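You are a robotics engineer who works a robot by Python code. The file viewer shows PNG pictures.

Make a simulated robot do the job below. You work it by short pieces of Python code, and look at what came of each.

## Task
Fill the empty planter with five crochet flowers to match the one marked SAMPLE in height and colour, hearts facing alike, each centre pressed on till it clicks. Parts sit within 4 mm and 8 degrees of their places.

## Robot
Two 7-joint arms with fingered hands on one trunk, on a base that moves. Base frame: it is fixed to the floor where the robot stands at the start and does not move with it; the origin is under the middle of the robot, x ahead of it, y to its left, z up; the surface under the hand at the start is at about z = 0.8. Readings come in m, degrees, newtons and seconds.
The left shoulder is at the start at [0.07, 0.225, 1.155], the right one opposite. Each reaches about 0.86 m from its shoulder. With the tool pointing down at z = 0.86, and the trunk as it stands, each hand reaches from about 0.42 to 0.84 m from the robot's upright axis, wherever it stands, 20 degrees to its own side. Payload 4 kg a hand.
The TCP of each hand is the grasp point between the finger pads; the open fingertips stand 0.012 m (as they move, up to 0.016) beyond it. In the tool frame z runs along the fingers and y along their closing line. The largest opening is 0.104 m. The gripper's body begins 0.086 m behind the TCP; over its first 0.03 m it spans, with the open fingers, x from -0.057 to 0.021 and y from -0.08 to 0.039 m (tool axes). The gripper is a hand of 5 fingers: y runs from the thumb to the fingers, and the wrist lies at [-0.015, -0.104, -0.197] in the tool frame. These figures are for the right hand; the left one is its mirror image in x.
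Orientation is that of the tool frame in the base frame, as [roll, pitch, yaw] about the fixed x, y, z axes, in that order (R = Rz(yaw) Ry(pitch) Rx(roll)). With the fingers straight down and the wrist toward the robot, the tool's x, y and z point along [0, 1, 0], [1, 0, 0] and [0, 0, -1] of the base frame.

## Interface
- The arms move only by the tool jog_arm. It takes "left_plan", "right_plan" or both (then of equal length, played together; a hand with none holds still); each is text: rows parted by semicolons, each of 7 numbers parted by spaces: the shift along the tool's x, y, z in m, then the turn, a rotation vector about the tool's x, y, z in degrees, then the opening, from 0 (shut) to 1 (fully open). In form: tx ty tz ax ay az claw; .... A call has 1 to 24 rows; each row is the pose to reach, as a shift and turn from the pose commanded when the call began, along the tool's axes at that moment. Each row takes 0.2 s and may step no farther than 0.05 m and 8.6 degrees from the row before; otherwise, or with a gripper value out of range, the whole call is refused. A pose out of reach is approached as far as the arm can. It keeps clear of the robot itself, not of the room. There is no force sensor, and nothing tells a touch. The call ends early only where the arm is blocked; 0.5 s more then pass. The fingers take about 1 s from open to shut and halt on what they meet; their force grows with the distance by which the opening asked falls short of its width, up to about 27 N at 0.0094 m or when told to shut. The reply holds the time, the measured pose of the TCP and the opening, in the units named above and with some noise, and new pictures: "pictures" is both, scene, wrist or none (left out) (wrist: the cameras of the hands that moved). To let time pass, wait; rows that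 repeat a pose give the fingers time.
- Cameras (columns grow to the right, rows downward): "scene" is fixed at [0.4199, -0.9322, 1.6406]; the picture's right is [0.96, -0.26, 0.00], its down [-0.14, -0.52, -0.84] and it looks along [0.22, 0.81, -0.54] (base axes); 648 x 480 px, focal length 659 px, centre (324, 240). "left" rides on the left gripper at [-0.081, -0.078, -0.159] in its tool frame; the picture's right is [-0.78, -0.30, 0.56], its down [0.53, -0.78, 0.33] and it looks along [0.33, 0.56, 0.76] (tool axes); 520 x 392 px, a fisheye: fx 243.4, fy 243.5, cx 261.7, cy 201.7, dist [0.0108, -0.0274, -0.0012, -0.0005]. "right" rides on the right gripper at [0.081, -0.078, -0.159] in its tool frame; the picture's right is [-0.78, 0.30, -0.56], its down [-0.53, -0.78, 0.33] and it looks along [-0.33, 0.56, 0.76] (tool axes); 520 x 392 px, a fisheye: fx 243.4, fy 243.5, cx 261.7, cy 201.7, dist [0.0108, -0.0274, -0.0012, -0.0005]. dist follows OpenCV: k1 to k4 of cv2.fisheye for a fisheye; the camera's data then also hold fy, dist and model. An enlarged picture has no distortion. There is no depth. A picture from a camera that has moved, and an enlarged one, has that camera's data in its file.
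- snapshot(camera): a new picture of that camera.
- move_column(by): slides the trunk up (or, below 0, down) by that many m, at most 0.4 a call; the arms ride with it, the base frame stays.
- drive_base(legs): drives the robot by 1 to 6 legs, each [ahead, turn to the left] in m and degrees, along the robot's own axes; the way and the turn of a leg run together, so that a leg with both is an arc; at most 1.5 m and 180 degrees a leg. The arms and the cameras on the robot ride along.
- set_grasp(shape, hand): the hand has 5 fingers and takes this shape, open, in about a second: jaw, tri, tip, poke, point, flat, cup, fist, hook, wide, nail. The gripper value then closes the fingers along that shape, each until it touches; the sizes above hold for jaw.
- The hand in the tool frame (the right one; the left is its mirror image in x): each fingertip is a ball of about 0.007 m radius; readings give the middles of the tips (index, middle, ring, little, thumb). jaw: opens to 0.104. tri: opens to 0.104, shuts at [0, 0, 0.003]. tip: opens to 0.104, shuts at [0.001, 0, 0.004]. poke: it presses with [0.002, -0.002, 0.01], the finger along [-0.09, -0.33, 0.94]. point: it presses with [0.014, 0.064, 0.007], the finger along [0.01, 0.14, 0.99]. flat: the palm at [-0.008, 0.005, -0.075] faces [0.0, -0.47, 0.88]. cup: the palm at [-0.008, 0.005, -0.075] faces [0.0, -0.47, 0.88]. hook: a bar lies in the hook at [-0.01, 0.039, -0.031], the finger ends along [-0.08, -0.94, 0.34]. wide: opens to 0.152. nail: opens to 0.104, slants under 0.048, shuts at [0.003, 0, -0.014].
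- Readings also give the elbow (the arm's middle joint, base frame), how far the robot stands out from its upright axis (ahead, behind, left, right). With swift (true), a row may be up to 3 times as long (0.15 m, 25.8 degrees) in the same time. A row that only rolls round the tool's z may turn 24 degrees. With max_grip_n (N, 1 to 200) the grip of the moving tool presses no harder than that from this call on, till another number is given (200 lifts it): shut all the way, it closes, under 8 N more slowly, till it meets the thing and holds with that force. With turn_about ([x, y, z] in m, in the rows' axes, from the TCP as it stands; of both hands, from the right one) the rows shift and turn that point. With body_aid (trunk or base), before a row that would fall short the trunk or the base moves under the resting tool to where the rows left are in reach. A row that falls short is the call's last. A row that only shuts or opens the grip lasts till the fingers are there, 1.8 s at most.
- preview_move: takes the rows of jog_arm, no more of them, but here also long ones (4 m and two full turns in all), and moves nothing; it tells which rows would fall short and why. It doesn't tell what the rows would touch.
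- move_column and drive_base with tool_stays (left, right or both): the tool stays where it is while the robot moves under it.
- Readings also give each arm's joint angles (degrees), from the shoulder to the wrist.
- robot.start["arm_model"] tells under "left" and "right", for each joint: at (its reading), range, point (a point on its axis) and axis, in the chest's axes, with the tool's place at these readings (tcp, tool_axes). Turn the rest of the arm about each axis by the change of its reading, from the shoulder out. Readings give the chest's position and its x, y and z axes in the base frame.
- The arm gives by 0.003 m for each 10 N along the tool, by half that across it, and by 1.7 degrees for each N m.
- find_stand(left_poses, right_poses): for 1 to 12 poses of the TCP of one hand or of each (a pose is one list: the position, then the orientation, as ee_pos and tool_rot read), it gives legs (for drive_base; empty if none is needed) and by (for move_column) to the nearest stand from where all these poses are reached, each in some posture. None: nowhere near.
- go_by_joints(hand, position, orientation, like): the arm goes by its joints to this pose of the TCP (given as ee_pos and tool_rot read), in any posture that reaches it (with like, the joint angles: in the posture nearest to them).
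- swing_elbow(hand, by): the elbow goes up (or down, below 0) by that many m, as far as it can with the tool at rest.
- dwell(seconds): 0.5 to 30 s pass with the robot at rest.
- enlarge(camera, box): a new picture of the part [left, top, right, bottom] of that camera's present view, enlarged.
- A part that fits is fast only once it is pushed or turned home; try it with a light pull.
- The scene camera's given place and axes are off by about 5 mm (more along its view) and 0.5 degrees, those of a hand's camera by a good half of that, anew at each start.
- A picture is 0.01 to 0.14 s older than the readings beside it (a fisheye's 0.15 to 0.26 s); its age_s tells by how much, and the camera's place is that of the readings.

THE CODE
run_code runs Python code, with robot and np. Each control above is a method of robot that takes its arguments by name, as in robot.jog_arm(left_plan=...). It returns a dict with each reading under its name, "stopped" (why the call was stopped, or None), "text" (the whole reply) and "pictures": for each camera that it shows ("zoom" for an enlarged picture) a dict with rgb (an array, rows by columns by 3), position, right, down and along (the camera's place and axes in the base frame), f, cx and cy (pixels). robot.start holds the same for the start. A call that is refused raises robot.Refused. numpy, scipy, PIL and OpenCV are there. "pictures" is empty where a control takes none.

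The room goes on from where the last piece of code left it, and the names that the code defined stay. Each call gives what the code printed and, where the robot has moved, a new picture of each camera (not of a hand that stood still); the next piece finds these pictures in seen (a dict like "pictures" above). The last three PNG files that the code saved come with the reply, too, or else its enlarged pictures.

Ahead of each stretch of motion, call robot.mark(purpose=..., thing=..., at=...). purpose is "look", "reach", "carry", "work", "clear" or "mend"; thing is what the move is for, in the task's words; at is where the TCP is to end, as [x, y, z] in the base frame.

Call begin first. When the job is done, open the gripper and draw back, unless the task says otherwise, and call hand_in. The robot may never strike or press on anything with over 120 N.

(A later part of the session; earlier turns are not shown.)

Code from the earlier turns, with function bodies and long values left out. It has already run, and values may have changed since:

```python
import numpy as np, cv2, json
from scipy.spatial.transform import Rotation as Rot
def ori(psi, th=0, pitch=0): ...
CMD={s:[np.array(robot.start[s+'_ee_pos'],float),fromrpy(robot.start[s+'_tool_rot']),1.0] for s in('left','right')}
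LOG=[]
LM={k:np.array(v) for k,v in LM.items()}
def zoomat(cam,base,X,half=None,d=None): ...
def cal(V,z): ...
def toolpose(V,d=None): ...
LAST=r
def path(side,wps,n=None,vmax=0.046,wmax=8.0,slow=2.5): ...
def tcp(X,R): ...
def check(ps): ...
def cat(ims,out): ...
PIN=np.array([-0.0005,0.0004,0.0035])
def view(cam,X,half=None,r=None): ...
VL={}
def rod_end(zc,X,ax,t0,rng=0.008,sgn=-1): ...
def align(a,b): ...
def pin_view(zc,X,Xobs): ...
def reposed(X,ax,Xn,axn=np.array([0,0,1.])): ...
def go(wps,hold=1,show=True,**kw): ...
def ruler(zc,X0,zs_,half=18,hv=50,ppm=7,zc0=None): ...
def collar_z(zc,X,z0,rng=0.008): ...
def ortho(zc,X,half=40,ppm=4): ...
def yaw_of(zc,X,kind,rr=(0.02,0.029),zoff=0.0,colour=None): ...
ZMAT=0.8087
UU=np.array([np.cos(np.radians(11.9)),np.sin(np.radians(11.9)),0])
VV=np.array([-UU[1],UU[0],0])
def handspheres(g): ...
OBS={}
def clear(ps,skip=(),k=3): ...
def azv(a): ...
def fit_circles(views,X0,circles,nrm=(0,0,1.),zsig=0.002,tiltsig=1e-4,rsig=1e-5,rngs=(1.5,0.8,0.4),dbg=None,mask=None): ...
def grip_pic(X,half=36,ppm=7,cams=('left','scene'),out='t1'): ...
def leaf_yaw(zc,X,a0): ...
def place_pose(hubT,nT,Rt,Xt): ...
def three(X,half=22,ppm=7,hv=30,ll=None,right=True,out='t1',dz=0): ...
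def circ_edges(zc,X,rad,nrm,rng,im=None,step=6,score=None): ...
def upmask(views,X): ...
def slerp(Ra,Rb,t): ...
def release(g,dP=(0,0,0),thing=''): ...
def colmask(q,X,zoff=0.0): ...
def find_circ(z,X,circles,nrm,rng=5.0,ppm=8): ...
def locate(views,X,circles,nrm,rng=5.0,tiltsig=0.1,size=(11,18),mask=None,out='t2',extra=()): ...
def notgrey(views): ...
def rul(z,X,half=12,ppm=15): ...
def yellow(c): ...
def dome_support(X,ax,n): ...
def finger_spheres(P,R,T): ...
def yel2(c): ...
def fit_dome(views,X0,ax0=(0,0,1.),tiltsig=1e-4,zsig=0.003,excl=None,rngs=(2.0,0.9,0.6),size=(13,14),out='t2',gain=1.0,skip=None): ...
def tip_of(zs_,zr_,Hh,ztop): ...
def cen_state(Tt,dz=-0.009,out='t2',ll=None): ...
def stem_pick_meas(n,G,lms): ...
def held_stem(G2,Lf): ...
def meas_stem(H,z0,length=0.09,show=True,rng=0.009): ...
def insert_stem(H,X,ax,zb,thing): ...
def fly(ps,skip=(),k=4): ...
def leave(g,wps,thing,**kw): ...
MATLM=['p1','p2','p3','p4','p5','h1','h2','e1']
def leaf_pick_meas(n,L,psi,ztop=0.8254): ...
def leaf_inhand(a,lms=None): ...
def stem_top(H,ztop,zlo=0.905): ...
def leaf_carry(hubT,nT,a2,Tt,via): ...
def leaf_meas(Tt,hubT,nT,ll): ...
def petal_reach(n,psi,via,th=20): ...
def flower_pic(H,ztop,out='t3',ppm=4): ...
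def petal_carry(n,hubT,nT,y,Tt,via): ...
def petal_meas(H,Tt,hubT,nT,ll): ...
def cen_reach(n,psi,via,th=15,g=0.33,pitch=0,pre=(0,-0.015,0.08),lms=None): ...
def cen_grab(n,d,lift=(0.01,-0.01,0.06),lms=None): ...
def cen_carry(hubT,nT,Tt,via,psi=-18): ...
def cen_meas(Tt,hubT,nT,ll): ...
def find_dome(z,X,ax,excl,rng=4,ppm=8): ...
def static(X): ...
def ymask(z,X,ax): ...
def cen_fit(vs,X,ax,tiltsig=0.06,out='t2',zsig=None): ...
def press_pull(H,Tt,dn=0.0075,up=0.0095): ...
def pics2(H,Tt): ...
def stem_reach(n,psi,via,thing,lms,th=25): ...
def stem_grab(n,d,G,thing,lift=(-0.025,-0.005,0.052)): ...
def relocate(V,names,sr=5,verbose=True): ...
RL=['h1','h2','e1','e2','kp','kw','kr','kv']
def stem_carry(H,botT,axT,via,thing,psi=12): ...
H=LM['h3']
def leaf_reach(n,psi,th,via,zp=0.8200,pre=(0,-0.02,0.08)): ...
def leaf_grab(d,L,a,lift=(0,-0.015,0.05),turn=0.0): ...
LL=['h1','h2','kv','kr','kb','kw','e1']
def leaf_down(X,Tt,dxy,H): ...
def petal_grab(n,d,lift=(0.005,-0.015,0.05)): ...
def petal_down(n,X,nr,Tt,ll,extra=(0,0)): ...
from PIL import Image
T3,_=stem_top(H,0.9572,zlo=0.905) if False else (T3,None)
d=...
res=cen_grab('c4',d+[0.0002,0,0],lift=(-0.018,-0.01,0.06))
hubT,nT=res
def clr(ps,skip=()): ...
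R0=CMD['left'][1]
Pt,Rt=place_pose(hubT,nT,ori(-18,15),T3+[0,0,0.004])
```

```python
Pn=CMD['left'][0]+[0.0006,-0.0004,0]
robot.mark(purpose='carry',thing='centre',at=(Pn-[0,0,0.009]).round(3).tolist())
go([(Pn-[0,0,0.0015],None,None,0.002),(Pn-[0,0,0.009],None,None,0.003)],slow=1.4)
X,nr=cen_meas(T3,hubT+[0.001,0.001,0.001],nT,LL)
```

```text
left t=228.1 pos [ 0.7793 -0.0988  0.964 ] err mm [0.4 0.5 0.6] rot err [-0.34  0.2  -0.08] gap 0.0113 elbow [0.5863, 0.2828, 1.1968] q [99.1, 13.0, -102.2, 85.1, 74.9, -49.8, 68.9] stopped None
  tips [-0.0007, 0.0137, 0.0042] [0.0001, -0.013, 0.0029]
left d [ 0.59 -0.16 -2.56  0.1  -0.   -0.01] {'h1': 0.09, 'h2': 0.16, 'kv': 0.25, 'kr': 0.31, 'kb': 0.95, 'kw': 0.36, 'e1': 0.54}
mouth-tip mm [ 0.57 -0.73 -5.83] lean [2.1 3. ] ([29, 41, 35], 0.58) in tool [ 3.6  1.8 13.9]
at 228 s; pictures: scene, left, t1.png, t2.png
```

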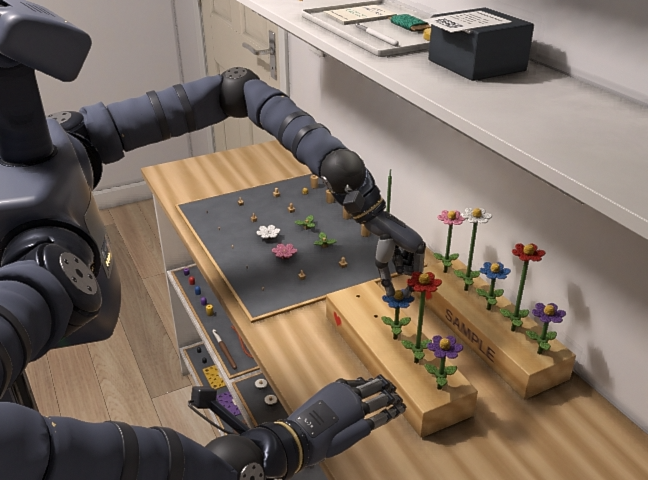

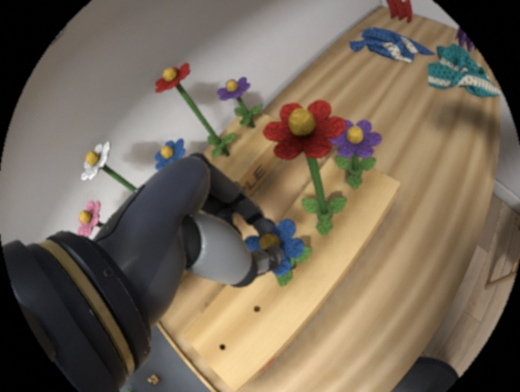

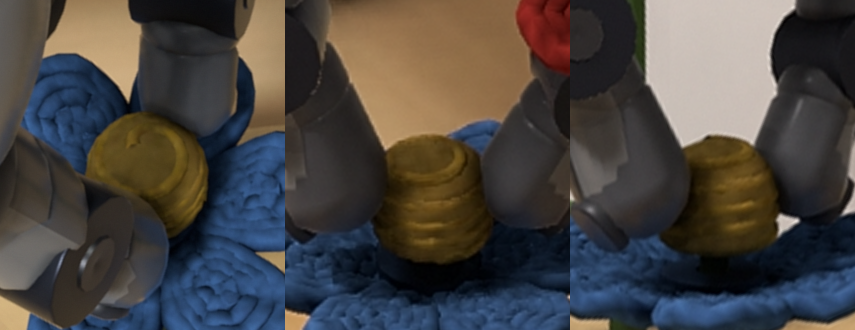

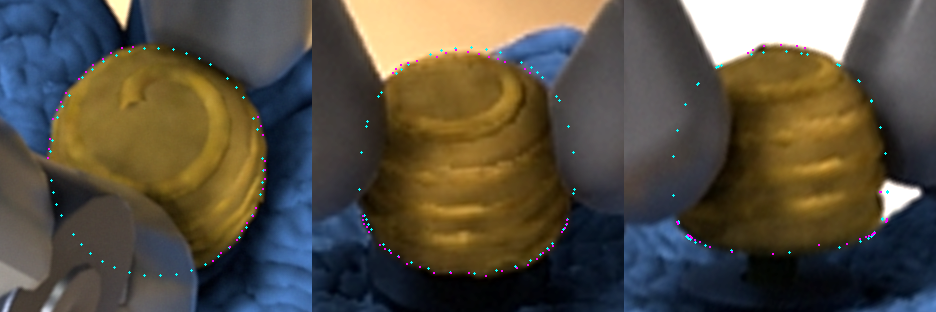

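```python
def rpics(H,Tt):
    a=view('right',Tt-[0,0,0.006],22); relocate(VL['right'],RL,verbose=False); a=cal(VL['right'],a); b=cal(VL['right'],zoomat('right',VL['right']['base'],np.r_[H[:2],0.885],22))
    z0=round(Tt[2],2); return [ruler(a,H,np.arange(z0-0.03,z0+0.021,0.005),half=24,ppm=5,hv=26),ruler(b,H,np.arange(0.86,0.911,0.005),half=24,ppm=5,hv=26)]
P0=CMD['left'][0].copy(); Pp=P0+[-0.0004,0.0004,-0.009]
robot.mark(purpose='work',thing='centre',at=Pp.round(3).tolist())
go([(Pp,None,None,0.0024)],slow=1.4,max_grip_n=10)
A=rpics(H,T3); cat(A,'t1')
```

```text
left t=229.8 pos [ 0.7791 -0.099   0.9606] err mm [ 0.6 -0.1  6.2] rot err [-0.4   0.02 -0.22] gap 0.0131 elbow [0.5856, 0.2798, 1.197] q [98.5, 13.0, -102.3, 85.2, 73.9, -49.3, 69.3] stopped None
  tips [-0.0011, 0.0131, 0.0037] [-0.0012, -0.0126, 0.0022]
at 230 s; pictures: scene, left, t1.png
```

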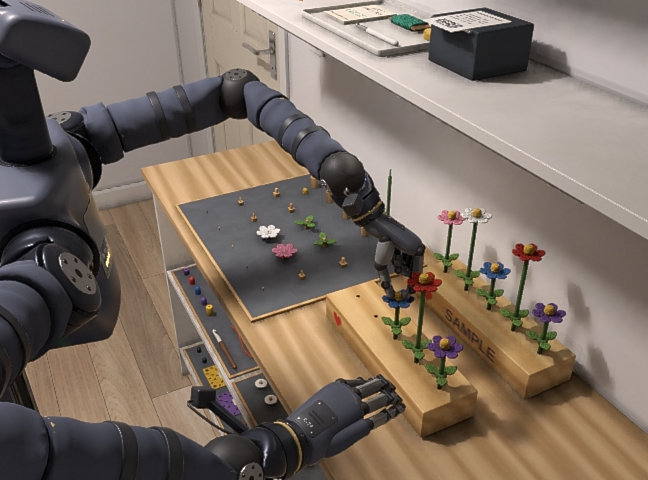

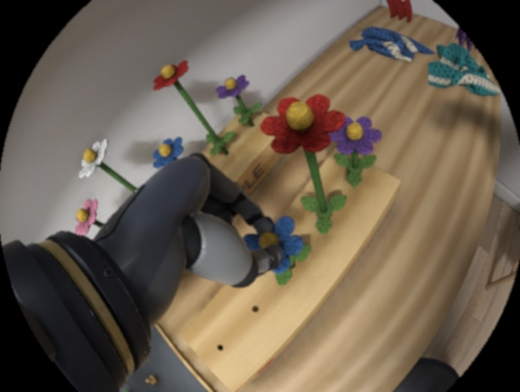

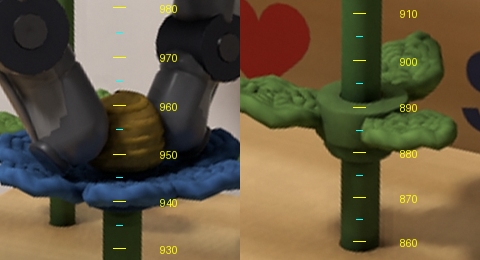

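```python
robot.mark(purpose='work',thing='centre',at=(Pp+[0,0,0.0105]).round(3).tolist())
go([(Pp+[0,0,0.0105],None,None,0.004)],slow=1.4,max_grip_n=5)
B=rpics(H,T3); cat([A[0],B[0],A[1],B[1]],'t1')
```

```text
left t=231.0 pos [ 0.7785 -0.0981  0.9657] err mm [0.  0.8 0.8] rot err [-0.15  0.14 -0.08] gap 0.0116 elbow [0.585, 0.2833, 1.2004] q [99.1, 13.1, -101.7, 85.3, 74.8, -50.2, 68.7] stopped None
  tips [-0.0002, 0.0146, 0.0035] [-0.0001, -0.0131, 0.0029]
at 231 s; pictures: scene, left, t1.png
```

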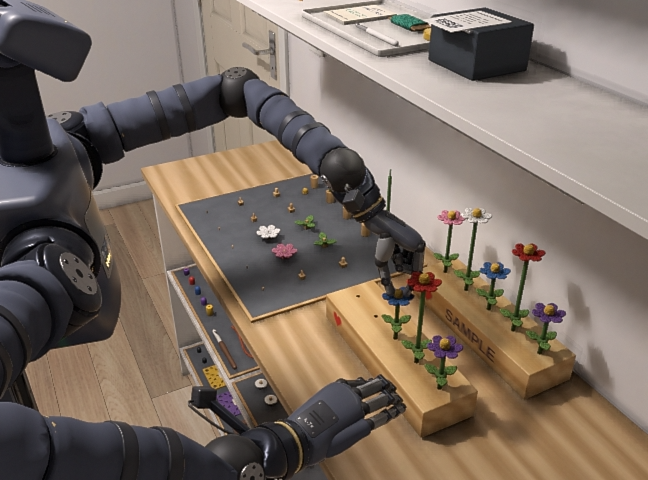

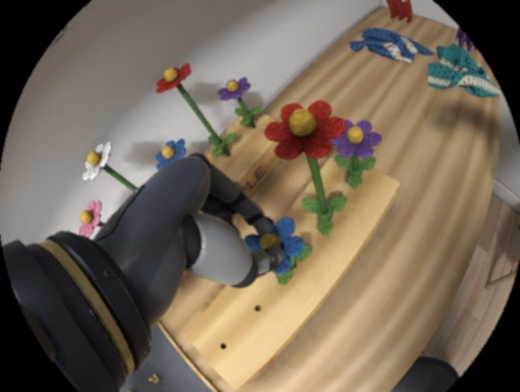

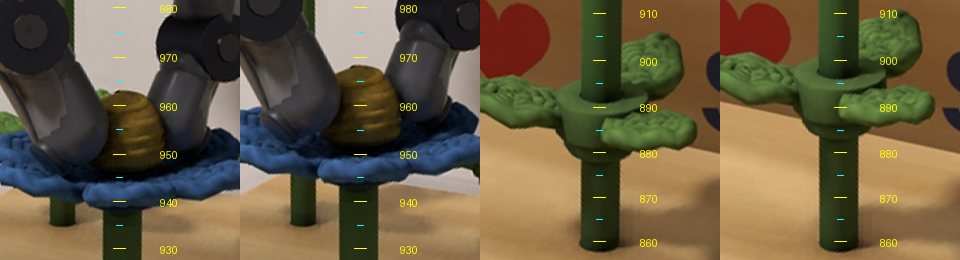

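```python
P0=CMD['left'][0].copy(); robot.mark(purpose='work',thing='centre',at=(P0-[0,0,0.006]).round(3).tolist())
go([(P0-[0,0,0.006],None,None,0.004)],slow=1.2,hold=0)
P0,R0,_=CMD['left']; P0=P0.copy()
leave(0.21,[(P0+[0,0,0.012],R0,0.25,0.012),(P0+[-0.004,0.014,0.028],R0,0.28,0.02)],'centre')
OBS['f3c']=(H[0],H[1],0.0085,0.8,0.963)
flower_pic(H,0.9572,'t1')
R0=CMD['left'][1]; n='s5'
for psi,via in[(30,[(0.79,0.02,1.03)]),(38,[(0.79,0.02,1.03)]),(20,[(0.79,0.02,1.03)])]:
    R=ori(psi,25); G=np.array([*LM[n][:2],LM[n][2]-0.0325]); Pg=tcp(G,R); x0=azv(psi+90)
    ps=path('left',[(np.array(v),slerp(R0,R,0.6),0.36) for v in via]+[(Pg+0.03*x0+[-0.03,-0.02,0.055],R,0.36),(Pg+0.016*x0+[0,0,0.028],R,0.36,0.025),(Pg,R,0.36,0.016)],vmax=0.049)
    print(psi); check(ps); clear(ps,k=5)
```

```text
left t=231.8 pos [ 0.7777 -0.0978  0.9608] err mm [-0.8  1.1  1.9] rot err [-0.25  0.17 -0.08] gap 0.0112 elbow [0.5844, 0.2816, 1.1958] q [98.5, 13.1, -102.0, 85.4, 74.0, -49.8, 69.1] stopped None
  tips [-0.0002, 0.0146, 0.0035] [-0.0001, -0.0131, 0.0029]
30
18 every row is in reach
clearance mm [('s5', np.float64(10.9), 17), ('f3c', np.float64(22.1), 0), ('shelf', np.float64(24.7), 10), ('f3', np.float64(29.3), 0), ('f4', np.float64(44.6), 0)]
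38
19 every row is in reach
clearance mm [('s5', np.float64(10.9), 18), ('f3c', np.float64(20.6), 0), ('shelf', np.float64(26.7), 11), ('f3', np.float64(28.5), 0), ('f4', np.float64(42.3), 0)]
20
17 every row is in reach
clearance mm [('s5', np.float64(10.9), 16), ('shelf', np.float64(24.0), 9), ('f3c', np.float64(24.7), 0), ('f3', np.float64(30.5), 0), ('f4', np.float64(48.3), 0)]
at 234 s; pictures: scene, left, t1.png
```

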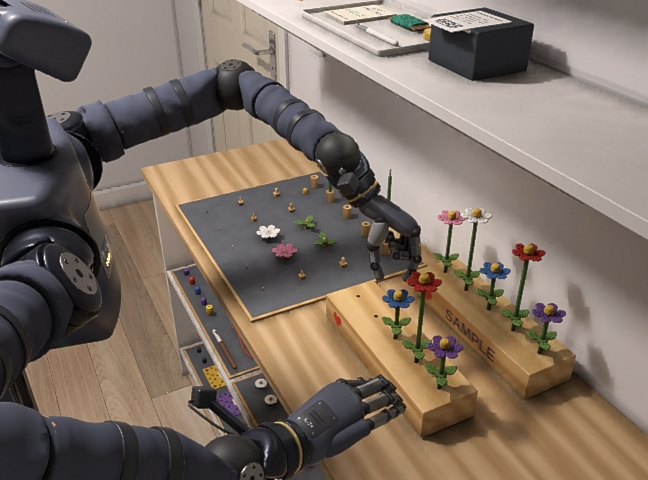

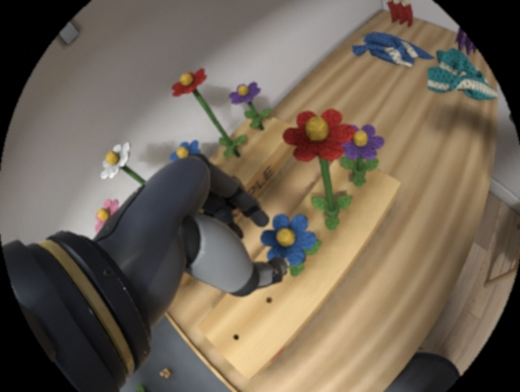

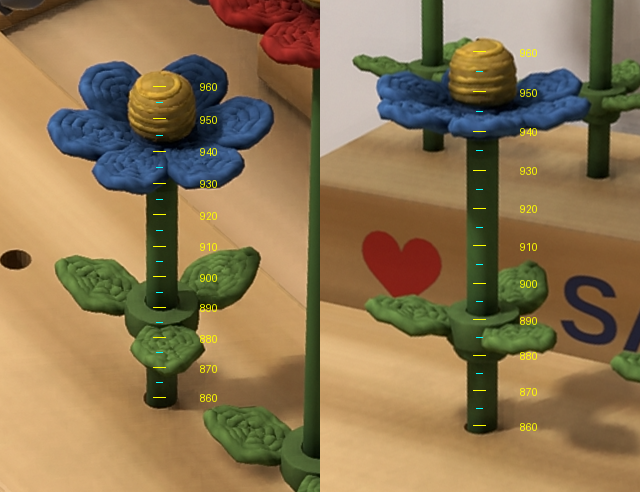

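```python
d,G=stem_reach('s5',30,[(0.79,0.02,1.03)],'tall stem',['p3','p4','p5','h1','h2','e1','kp','kw'])
```

```text
18 every row is in reach
clearance mm [('s5', np.float64(10.9), 17), ('f3c', np.float64(22.1), 0), ('shelf', np.float64(24.7), 10), ('f3', np.float64(29.3), 0)]
left t=237.8 pos [0.8811 0.2349 0.9873] err mm [-0.6  1.6 -1.1] rot err [-0.05  0.08 -0.04] gap 0.0353 elbow [0.4965, 0.4498, 1.1959] q [102.3, 47.0, -106.1, 89.7, 63.6, -53.3, 93.3] stopped None
left d [ 0.24 -0.3  -0.49  0.03  0.04  0.02] {'h1': 0.01, 'kp': 2.81}
28 14 stem [0.8831 0.2322 0.9855] rms 0.02 shift mm [ 0.12 -0.04 -0.27] in tool [0.03 0.09 0.28]
at 238 s; pictures: scene, left, t1.png
```

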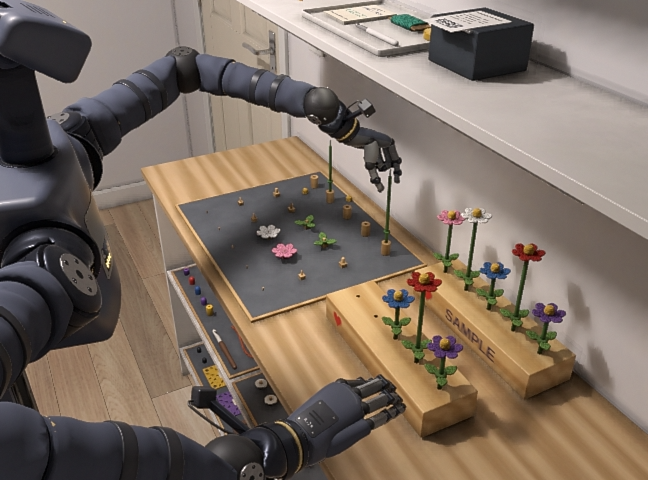

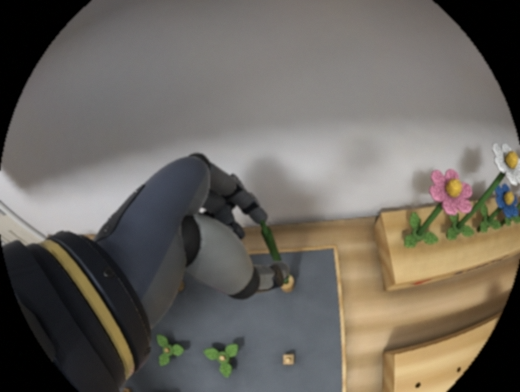

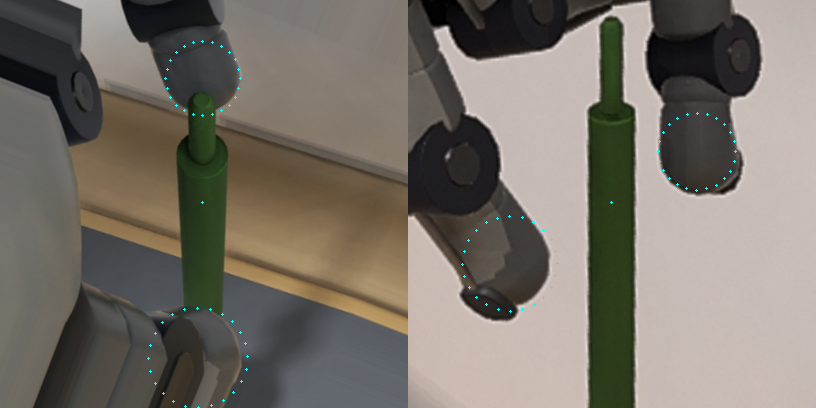

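```python
res=stem_grab('s5',d,G,'tall stem',lift=(-0.02,-0.005,0.048)); botT,axT=res; print(botT,axT)
H=LM['h2']
R0=CMD['left'][1]; Pt,Rt=place_pose(botT,axT,ori(12,25),H+[0,0,0.005]); print(Pt, CMD['left'][0])
for via in([[0.80,0.18]],):
    ps=path('left',[(np.r_[v,Pt[2]+0.016],slerp(R0,Rt,0.5),None) for v in via]+[(Pt+[-0.008,0.035,0.012],Rt,None),(Pt,Rt,None,0.02)])
    check(ps); clear(ps,k=4); print(np.array([p+R@botT for p,R,g in ps]).round(3))
```

```text
closed [-0.0014  0.0077  0.004 ] [-0.0001 -0.0098  0.0028]
left t=242.4 pos [0.8611 0.2293 1.0373] err mm [-0.8  1.   0.9] rot err [-0.05  0.08  0.16] gap 0.004 elbow [0.4867, 0.4602, 1.2153] q [107.6, 48.8, -104.6, 94.0, 67.2, -58.9, 92.4] stopped None
  tips [-0.0014, 0.0077, 0.004] [-0.0001, -0.0098, 0.0028]
53 57 [0.8631 0.2273 1.0335] lean [0.8 0.4] rms 0.05
[ 0.0743 -0.0023  0.1647] [-0.4218  0.0143 -0.9066]
[ 0.7646 -0.031   1.0454] [0.8619 0.2283 1.0364]
11 every row is in reach
clearance mm [('shelf', np.float64(15.8), 1), ('f3', np.float64(90.9), 10), ('f3c', np.float64(92.4), 10), ('f4', np.float64(99.7), 10)]
[[ 0.845  0.217  0.863]
 [ 0.814  0.195  0.877]
 [ 0.795  0.167  0.881]
 [ 0.781  0.129  0.88 ]
 [ 0.77   0.085  0.88 ]
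 [ 0.761  0.042  0.879]
 [ 0.758  0.009  0.877]
 [ 0.758 -0.012  0.874]
 [ 0.762 -0.027  0.869]
 [ 0.765 -0.032  0.865]
 [ 0.765 -0.033  0.865]]
at 242 s; pictures: scene, left, t1.png
```

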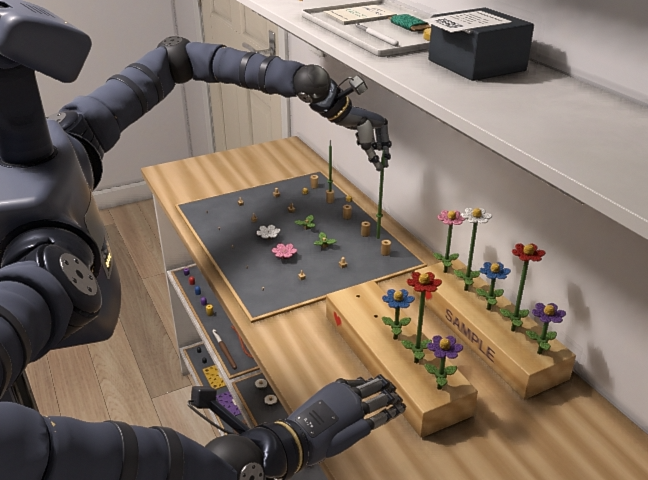

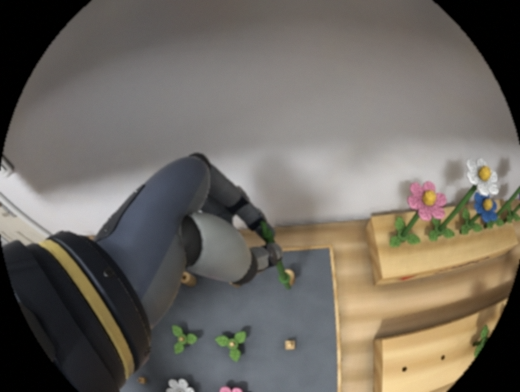

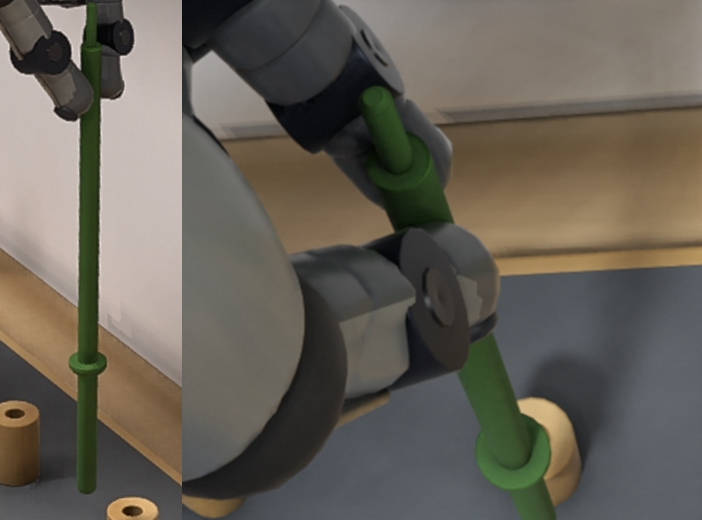

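```python
X,ax,zb=stem_carry(H,botT,axT,[[0.785,0.175]],'tall stem'); print(X-H,ax,zb)
```

```text
11 every row is in reach
clearance mm [('shelf', np.float64(17.8), 1), ('f3', np.float64(90.9), 10), ('f3c', np.float64(92.4), 10), ('f4', np.float64(99.7), 10)]
left t=245.3 pos [ 0.7647 -0.0302  1.0457] err mm [0.1 0.8 0.3] rot err [-0.19  0.15 -0.  ] gap 0.0036 elbow [0.5547, 0.339, 1.246] q [108.3, 24.0, -100.0, 104.4, 63.5, -65.5, 110.2] stopped None
n [20, 22] offset mm [0.64 1.67 7.  ] lean deg [-0.59 -0.77] rms 0.03 foot mm [3.8 5. ]
[0.0006 0.0017 0.007 ] [-0.0102 -0.0134  1.    ] 0.0043888279806543785
at 245 s; pictures: scene, left, t1.png
```

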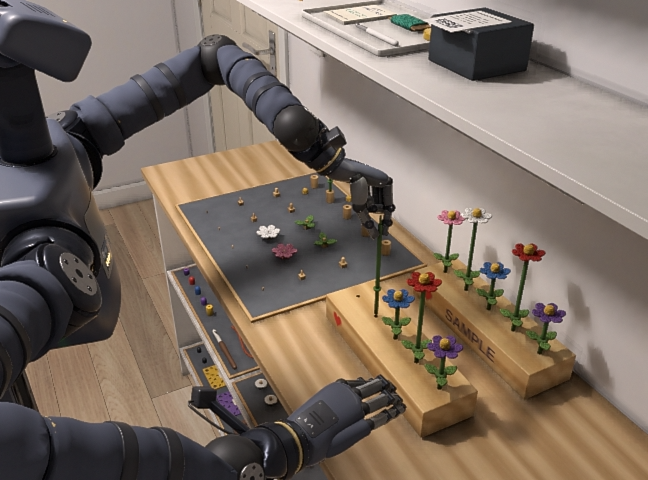

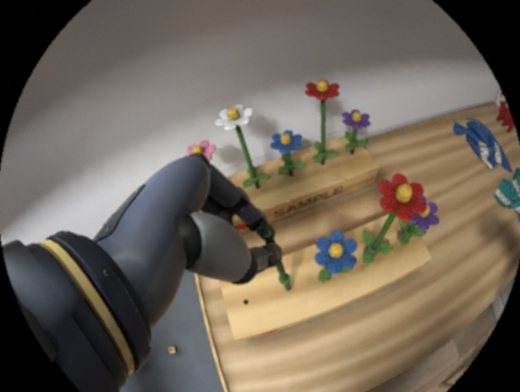

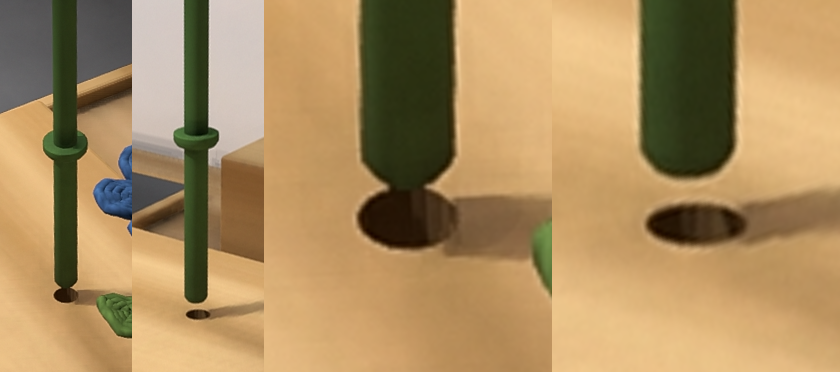

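```python
RL=[n for n in RL if n!='h2']; LL=[n for n in LL if n!='h2']; MATLM=[n for n in MATLM if n!='h2']
ok=insert_stem(H,X,ax,zb,'tall stem'); print(ok)
```

```text
left t=246.6 pos [ 0.7641 -0.0314  1.034 ] err mm [ 0.2  1.2 -0. ] rot err [-0.21  0.24  0.05] gap 0.0028 elbow [0.5576, 0.3415, 1.2422] q [107.9, 23.7, -101.5, 104.8, 62.2, -64.5, 111.8] stopped None
  tips [-0.0022, 0.0063, 0.0045] [-0.0009, -0.0088, 0.0027]
n [22, 24] offset mm [-1.35 -0.99  0.  ] lean deg [-0.12 -0.47] rms 0.02 foot mm [-0.1  0.6]
NOT IN
False
at 247 s; pictures: scene, left, 1508_zoom.png, 1509_zoom.png, 1510_zoom.png
```

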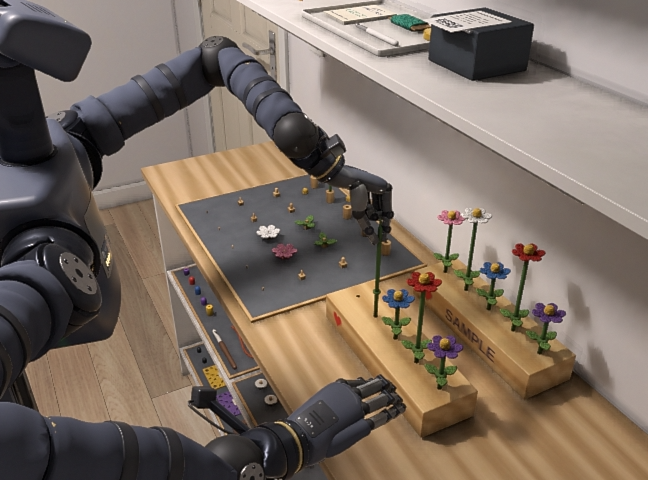

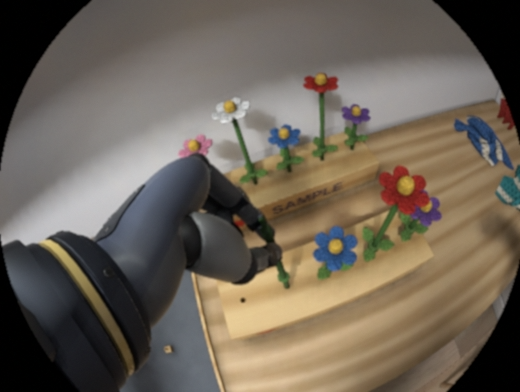

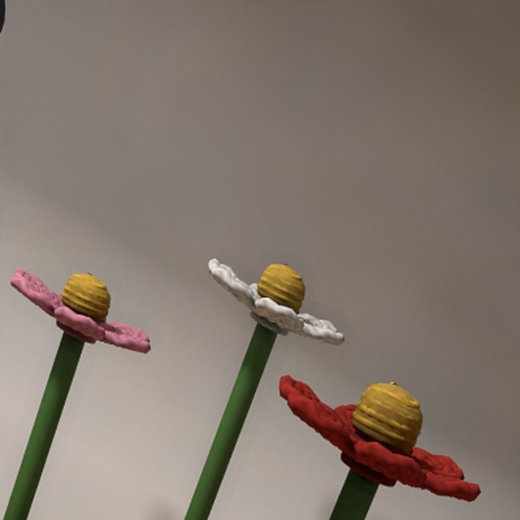

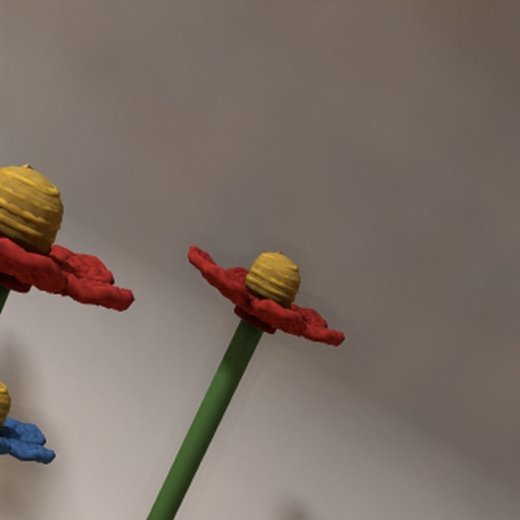

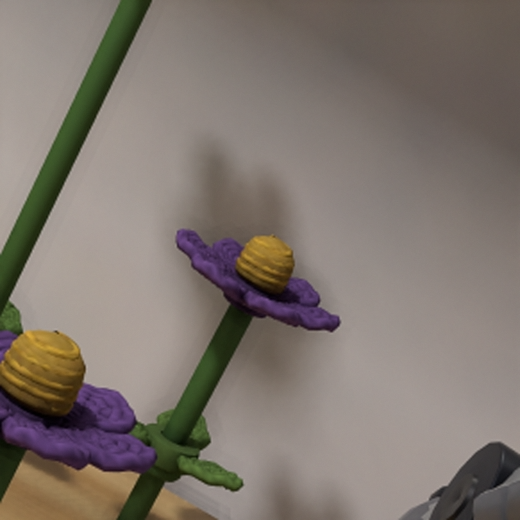

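```python
X2,ax2,zb2=meas_stem(H,0.0,length=0.08,show=True)
im1=Image.open('t1.png').copy(); im1.save('t2.png')
P,Rr=toolpose(VL['left']) if False else (CMD['left'][0],CMD['left'][1])
c=P+Rr@PIN
three(c+[0,0,0.008],half=24,ppm=6,hv=36,ll=LL,out='t1')
z3=view('scene',H+[0,0,0.04]); print('collar',collar_z(z3,X2,0.92))
```

```text
n [22, 24] offset mm [-1.35 -0.98  0.  ] lean deg [-0.12 -0.44] rms 0.02 foot mm [-0.1  0.6]
left d [-0.04 -0.37 -1.91  0.05  0.01 -0.03] {'h1': 0.09, 'kv': 0.43, 'kr': 0.32, 'kb': 0.79, 'kw': 0.32, 'e1': 0.42}
collar 918.09
at 247 s; pictures: t2.png, t1.png
```

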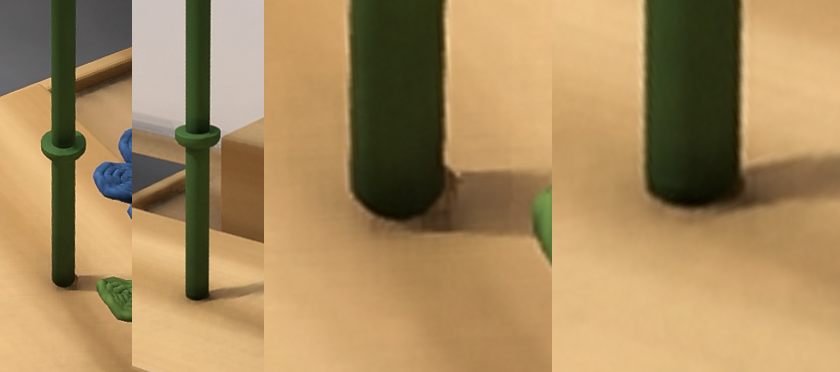

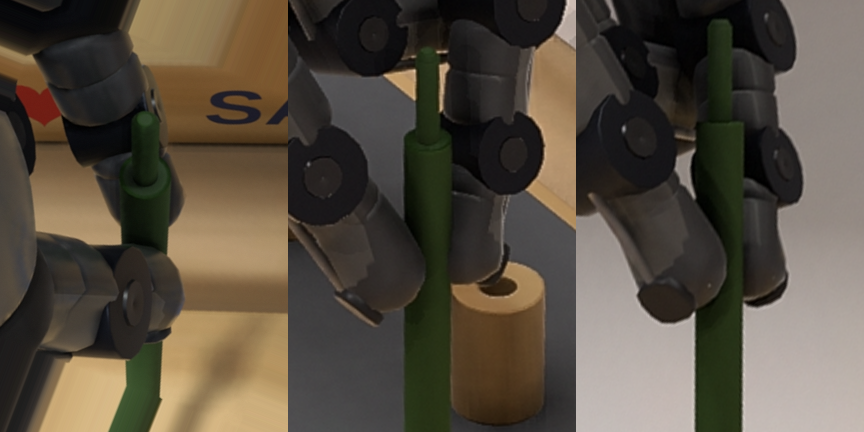

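```python
Pn=CMD['left'][0]+np.r_[(H-X2)[:2]*0.85,0.0025]
robot.mark(purpose='mend',thing='tall stem',at=Pn.round(3).tolist())
go([(CMD['left'][0]+[0,0,0.002],None,None,0.003),(Pn,None,None,0.002)],slow=1.2)
X,ax,zb=meas_stem(H,0.004,length=0.075,rng=0.009)
```

```text
left t=247.9 pos [ 0.7651 -0.0295  1.0375] err mm [0.  2.3 1. ] rot err [-0.19  0.15 -0.  ] gap 0.003 elbow [0.56, 0.3392, 1.2435] q [108.1, 23.8, -101.2, 104.7, 62.6, -64.6, 111.4] stopped None
  tips [-0.0022, 0.0063, 0.0045] [-0.0003, -0.0092, 0.0024]
n [20, 22] offset mm [ 1.26 -1.31  4.  ] lean deg [-0.8  -0.27] rms 0.02 foot mm [3.8 3.3]
at 248 s; pictures: scene, left, t1.png
```

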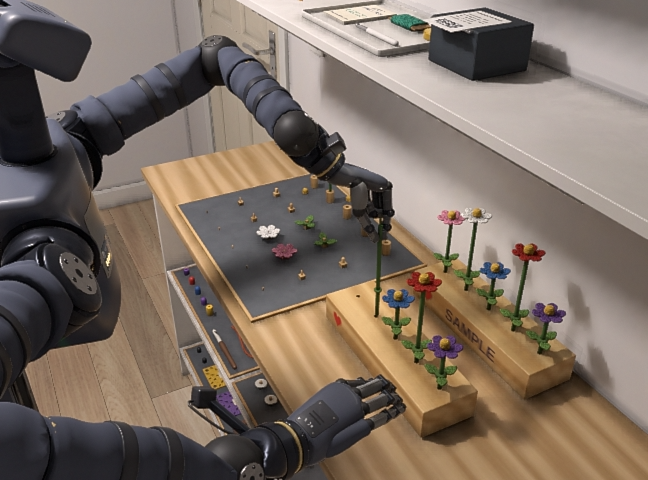

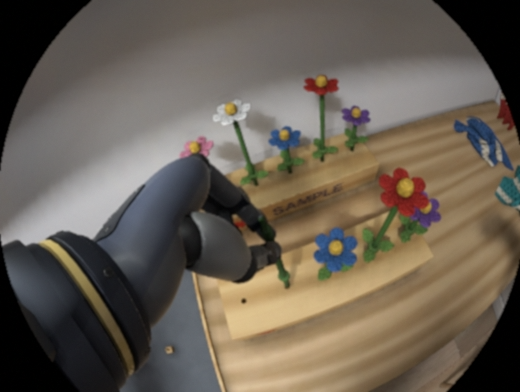

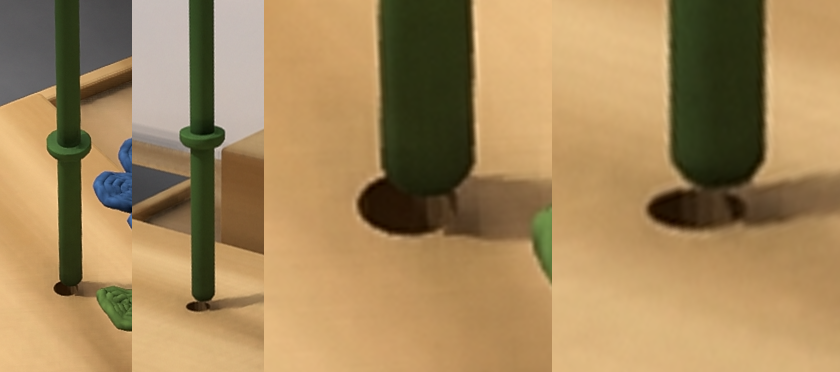

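```python
for i in range(2):
    X,ax,zb=meas_stem(H,0.004,length=0.075,rng=0.009)
for l in LOG[-5:]: print(l[1].round(4),((l[3]-l[1])*1000).round(1),np.degrees(Rot.from_matrix(l[4]@l[2].T).as_rotvec()).round(2))
```

```text
n [20, 22] offset mm [ 1.26 -1.31  4.  ] lean deg [-0.79 -0.25] rms 0.02 foot mm [3.8 3.3]
n [20, 22] offset mm [ 1.26 -1.31  4.  ] lean deg [-0.8  -0.26] rms 0.02 foot mm [3.8 3.4]
[0.8819 0.2333 0.9884] [-0.8  1.6 -0.8] [ 0.09  0.05 -0.  ]
[0.8619 0.2283 1.0364] [-0.8  1.   0.9] [-0.05  0.08  0.16]
[ 0.7646 -0.031   1.0454] [0.1 0.8 0.3] [-0.19  0.15 -0.  ]
[ 0.7639 -0.0326  1.034 ] [ 0.2  1.2 -0. ] [-0.21  0.24  0.05]
[ 0.7651 -0.0318  1.0365] [0.  2.3 1. ] [-0.19  0.15 -0.  ]
at 248 s; pictures: t1.png
```

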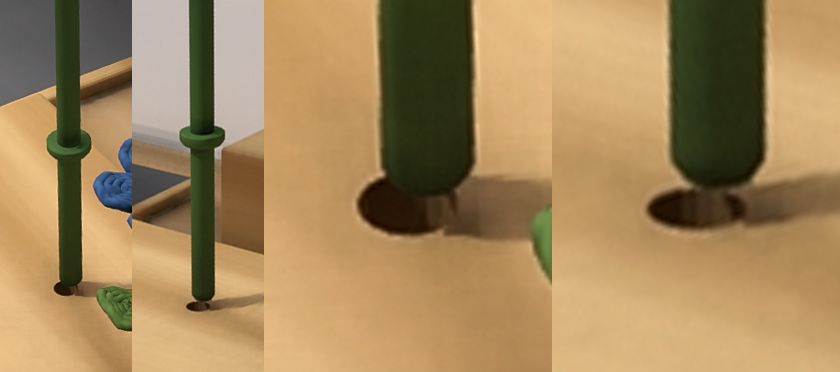

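```python
Pn=CMD['left'][0]+np.array([-0.0008,0.0009,-0.0018])
robot.mark(purpose='mend',thing='tall stem',at=Pn.round(3).tolist())
go([(Pn,None,None,0.0015)],slow=1.2)
X,ax,zb=meas_stem(H,0.002,length=0.075,rng=0.009)
```

```text
left t=249.0 pos [ 0.7633 -0.0292  1.0358] err mm [-1.   1.7  1.1] rot err [-0.19  0.15 -0.  ] gap 0.0004 elbow [0.5577, 0.344, 1.2412] q [107.9, 24.1, -101.3, 104.9, 62.3, -64.5, 111.5] stopped None
  tips [-0.001, 0.0071, 0.0043] [-0.0003, -0.0092, 0.0024]
n [14, 21] offset mm [-10.39   0.27   2.  ] lean deg [ 2.93 -0.27] rms 0.02 foot mm [1.7 2. ]
at 249 s; pictures: scene, t1.png
```

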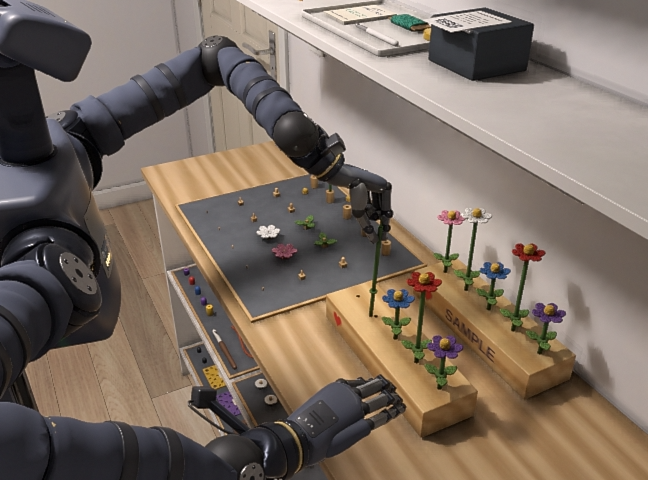

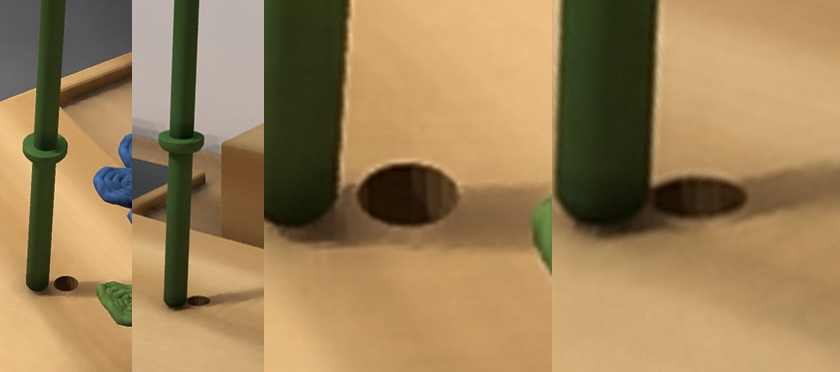

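```python
c=CMD['left'][0]+CMD['left'][1]@PIN
zz=three(c+[0,0,0.008],half=24,ppm=7,hv=36,ll=LL,out='t2')
X,ax,zb=meas_stem(H,0.002,length=0.075,rng=0.02)
print(LAST['left_fingertips'])
```

```text
left d [-0.   -0.46 -2.07  0.07  0.01 -0.09] {'h1': 0.12, 'kv': 0.17, 'kr': 0.13, 'kb': 0.97, 'kw': 0.43, 'e1': 0.55}
n [20, 21] offset mm [-10.39   0.26   2.  ] lean deg [ 2.95 -0.26] rms 0.02 foot mm [1.7 2. ]
[[-0.001, 0.0071, 0.0043], [0.0085, -0.004, -0.0492], [0.0248, -0.0074, -0.0567], [0.0363, -0.0082, -0.0628], [-0.0003, -0.0092, 0.0024]]
at 249 s; pictures: t2.png, t1.png
```

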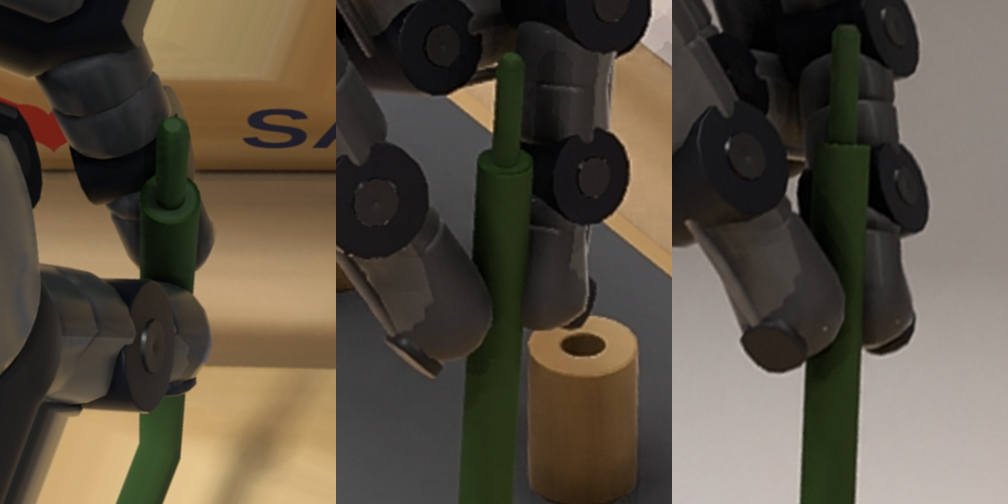

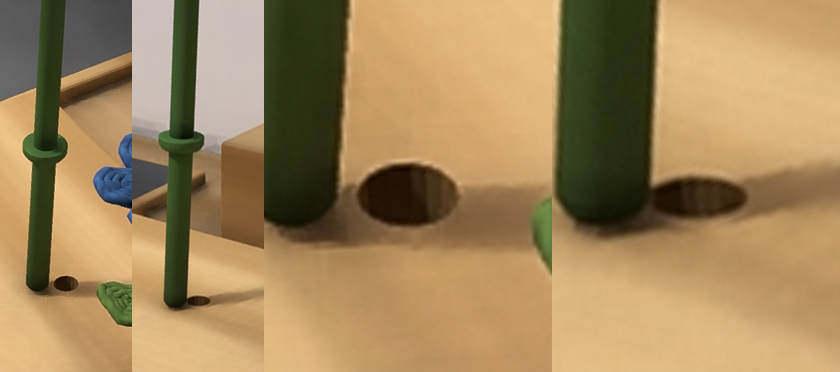

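```python
print(reposed(X,ax,H+[0,0,0.0025]), CMD['left'])
Image.new('RGB',(8,8)).save('/tmp/n.png')
```

```text
(array([ 0.7658, -0.0304,  1.0355]), array([[-0.1606,  0.976 ,  0.1468],
       [ 0.8862,  0.2081, -0.4139],
       [-0.4346,  0.0636, -0.8984]])) [array([ 0.7643, -0.0309,  1.0347]), array([[-0.1826,  0.978 ,  0.1004],
       [ 0.8881,  0.2079, -0.4099],
       [-0.4218,  0.0143, -0.9066]]), 0.025]
at 249 s; pictures: n.png
```

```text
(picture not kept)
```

```python
Pn,Rn=reposed(X,ax,H+[0,0,0.0025])
robot.mark(purpose='mend',thing='tall stem',at=Pn.round(3).tolist())
go([(Pn,Rn,None,0.0015)],slow=1.5,n=4)
X,ax,zb=meas_stem(H,0.0025,length=0.075,rng=0.02)
```

```text
left t=250.5 pos [ 0.7662 -0.0302  1.0354] err mm [ 0.4  0.2 -0.1] rot err [-0.21  0.37 -0.17] gap 0.0011 elbow [0.559, 0.342, 1.2445] q [107.7, 24.3, -101.8, 106.6, 58.2, -64.6, 114.0] stopped None
  tips [-0.001, 0.0071, 0.0043] [-0.0003, -0.0092, 0.0024]
n [20, 21] offset mm [ 2.91 -2.3   2.5 ] lean deg [-0.94  0.59] rms 0.02 foot mm [4.5 4.7]
at 250 s; pictures: scene, t1.png
```

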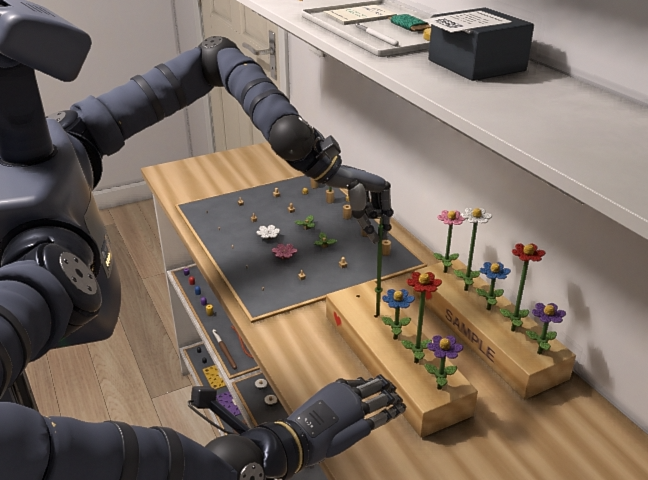

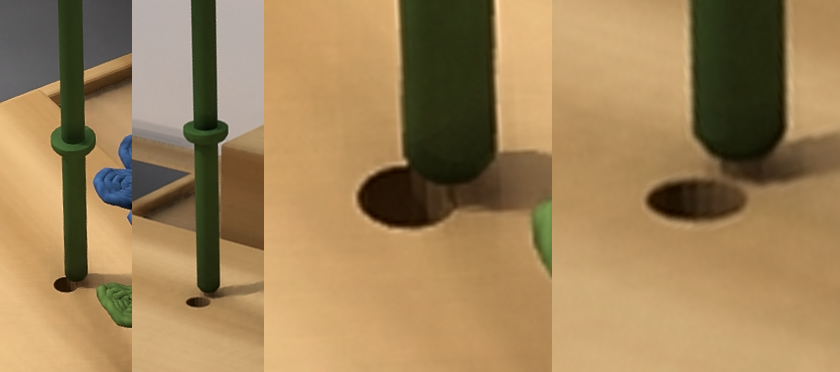

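```python
c=CMD['left'][0]+CMD['left'][1]@PIN
zz=three(c+[0,0,0.008],half=24,ppm=7,hv=36,ll=LL,out='t2')
X,ax,zb=meas_stem(H,0.004,length=0.075,rng=0.02)
z3=view('scene',H+[0,0,0.04]); print('collar',collar_z(z3,X,0.922)); print(toolpose(VL['left'])[0],CMD['left'][0])
```

```text
left d [ 0.03 -0.01 -2.21  0.02 -0.   -0.14] {'h1': 0.14, 'kv': 0.23, 'kr': 0.18, 'kb': 1.17, 'kw': 0.78, 'e1': 0.36}
n [20, 22] offset mm [ 2.84 -2.39  4.  ] lean deg [-0.94  0.62] rms 0.03 foot mm [4.7 4.7]
collar 922.16
[ 0.7645 -0.0306  1.0376] [ 0.7658 -0.0304  1.0355]
at 250 s; pictures: t2.png, t1.png
```

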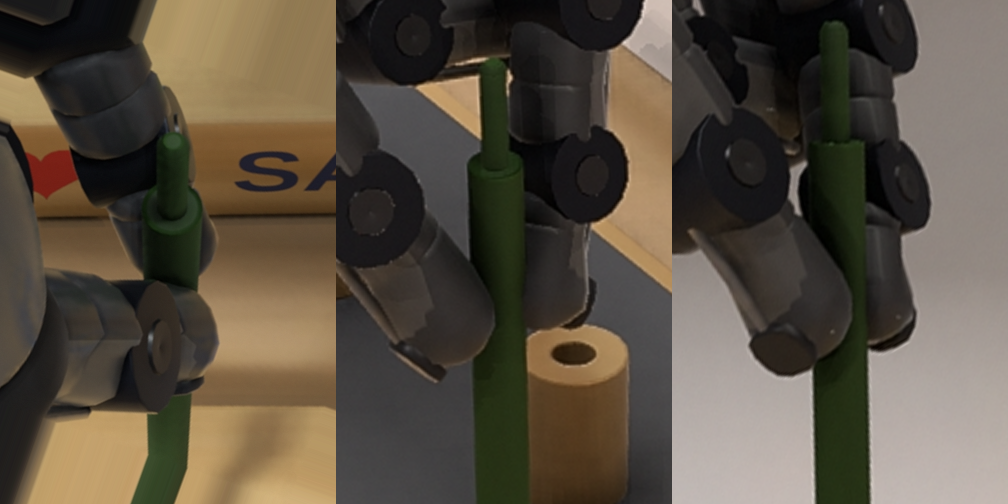

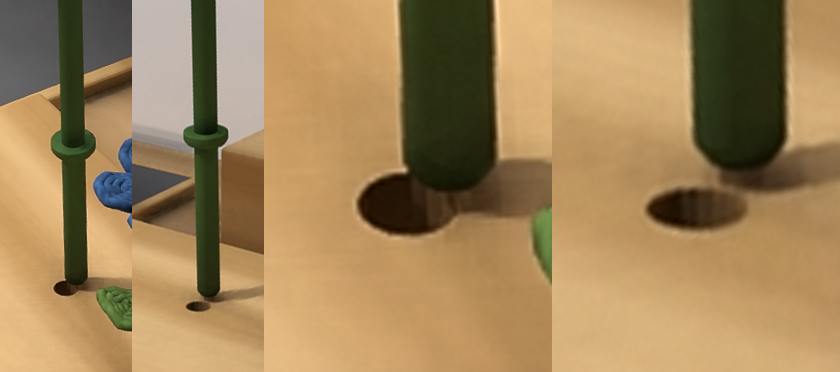

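```python
Pn=CMD['left'][0]+np.array([-0.0024,0.0021,-0.003])
robot.mark(purpose='mend',thing='tall stem',at=Pn.round(3).tolist())
go([(Pn,None,None,0.002)],slow=1.5)
X,ax,zb=meas_stem(H,0.002,length=0.075,rng=0.02)
```

```text
left t=251.7 pos [ 0.7643 -0.0257  1.0329] err mm [0.9 2.6 0.4] rot err [-0.21  0.37 -0.17] gap 0.0015 elbow [0.5562, 0.3476, 1.2409] q [107.4, 24.8, -101.9, 107.3, 57.6, -64.7, 114.4] stopped None
  tips [-0.001, 0.0071, 0.0043] [-0.0003, -0.0092, 0.0024]
n [13, 20] offset mm [18.24  5.28  2.  ] lean deg [-6.9  -1.12] rms 0.05 foot mm [0.5 0.8]
at 252 s; pictures: scene, left, t1.png
```

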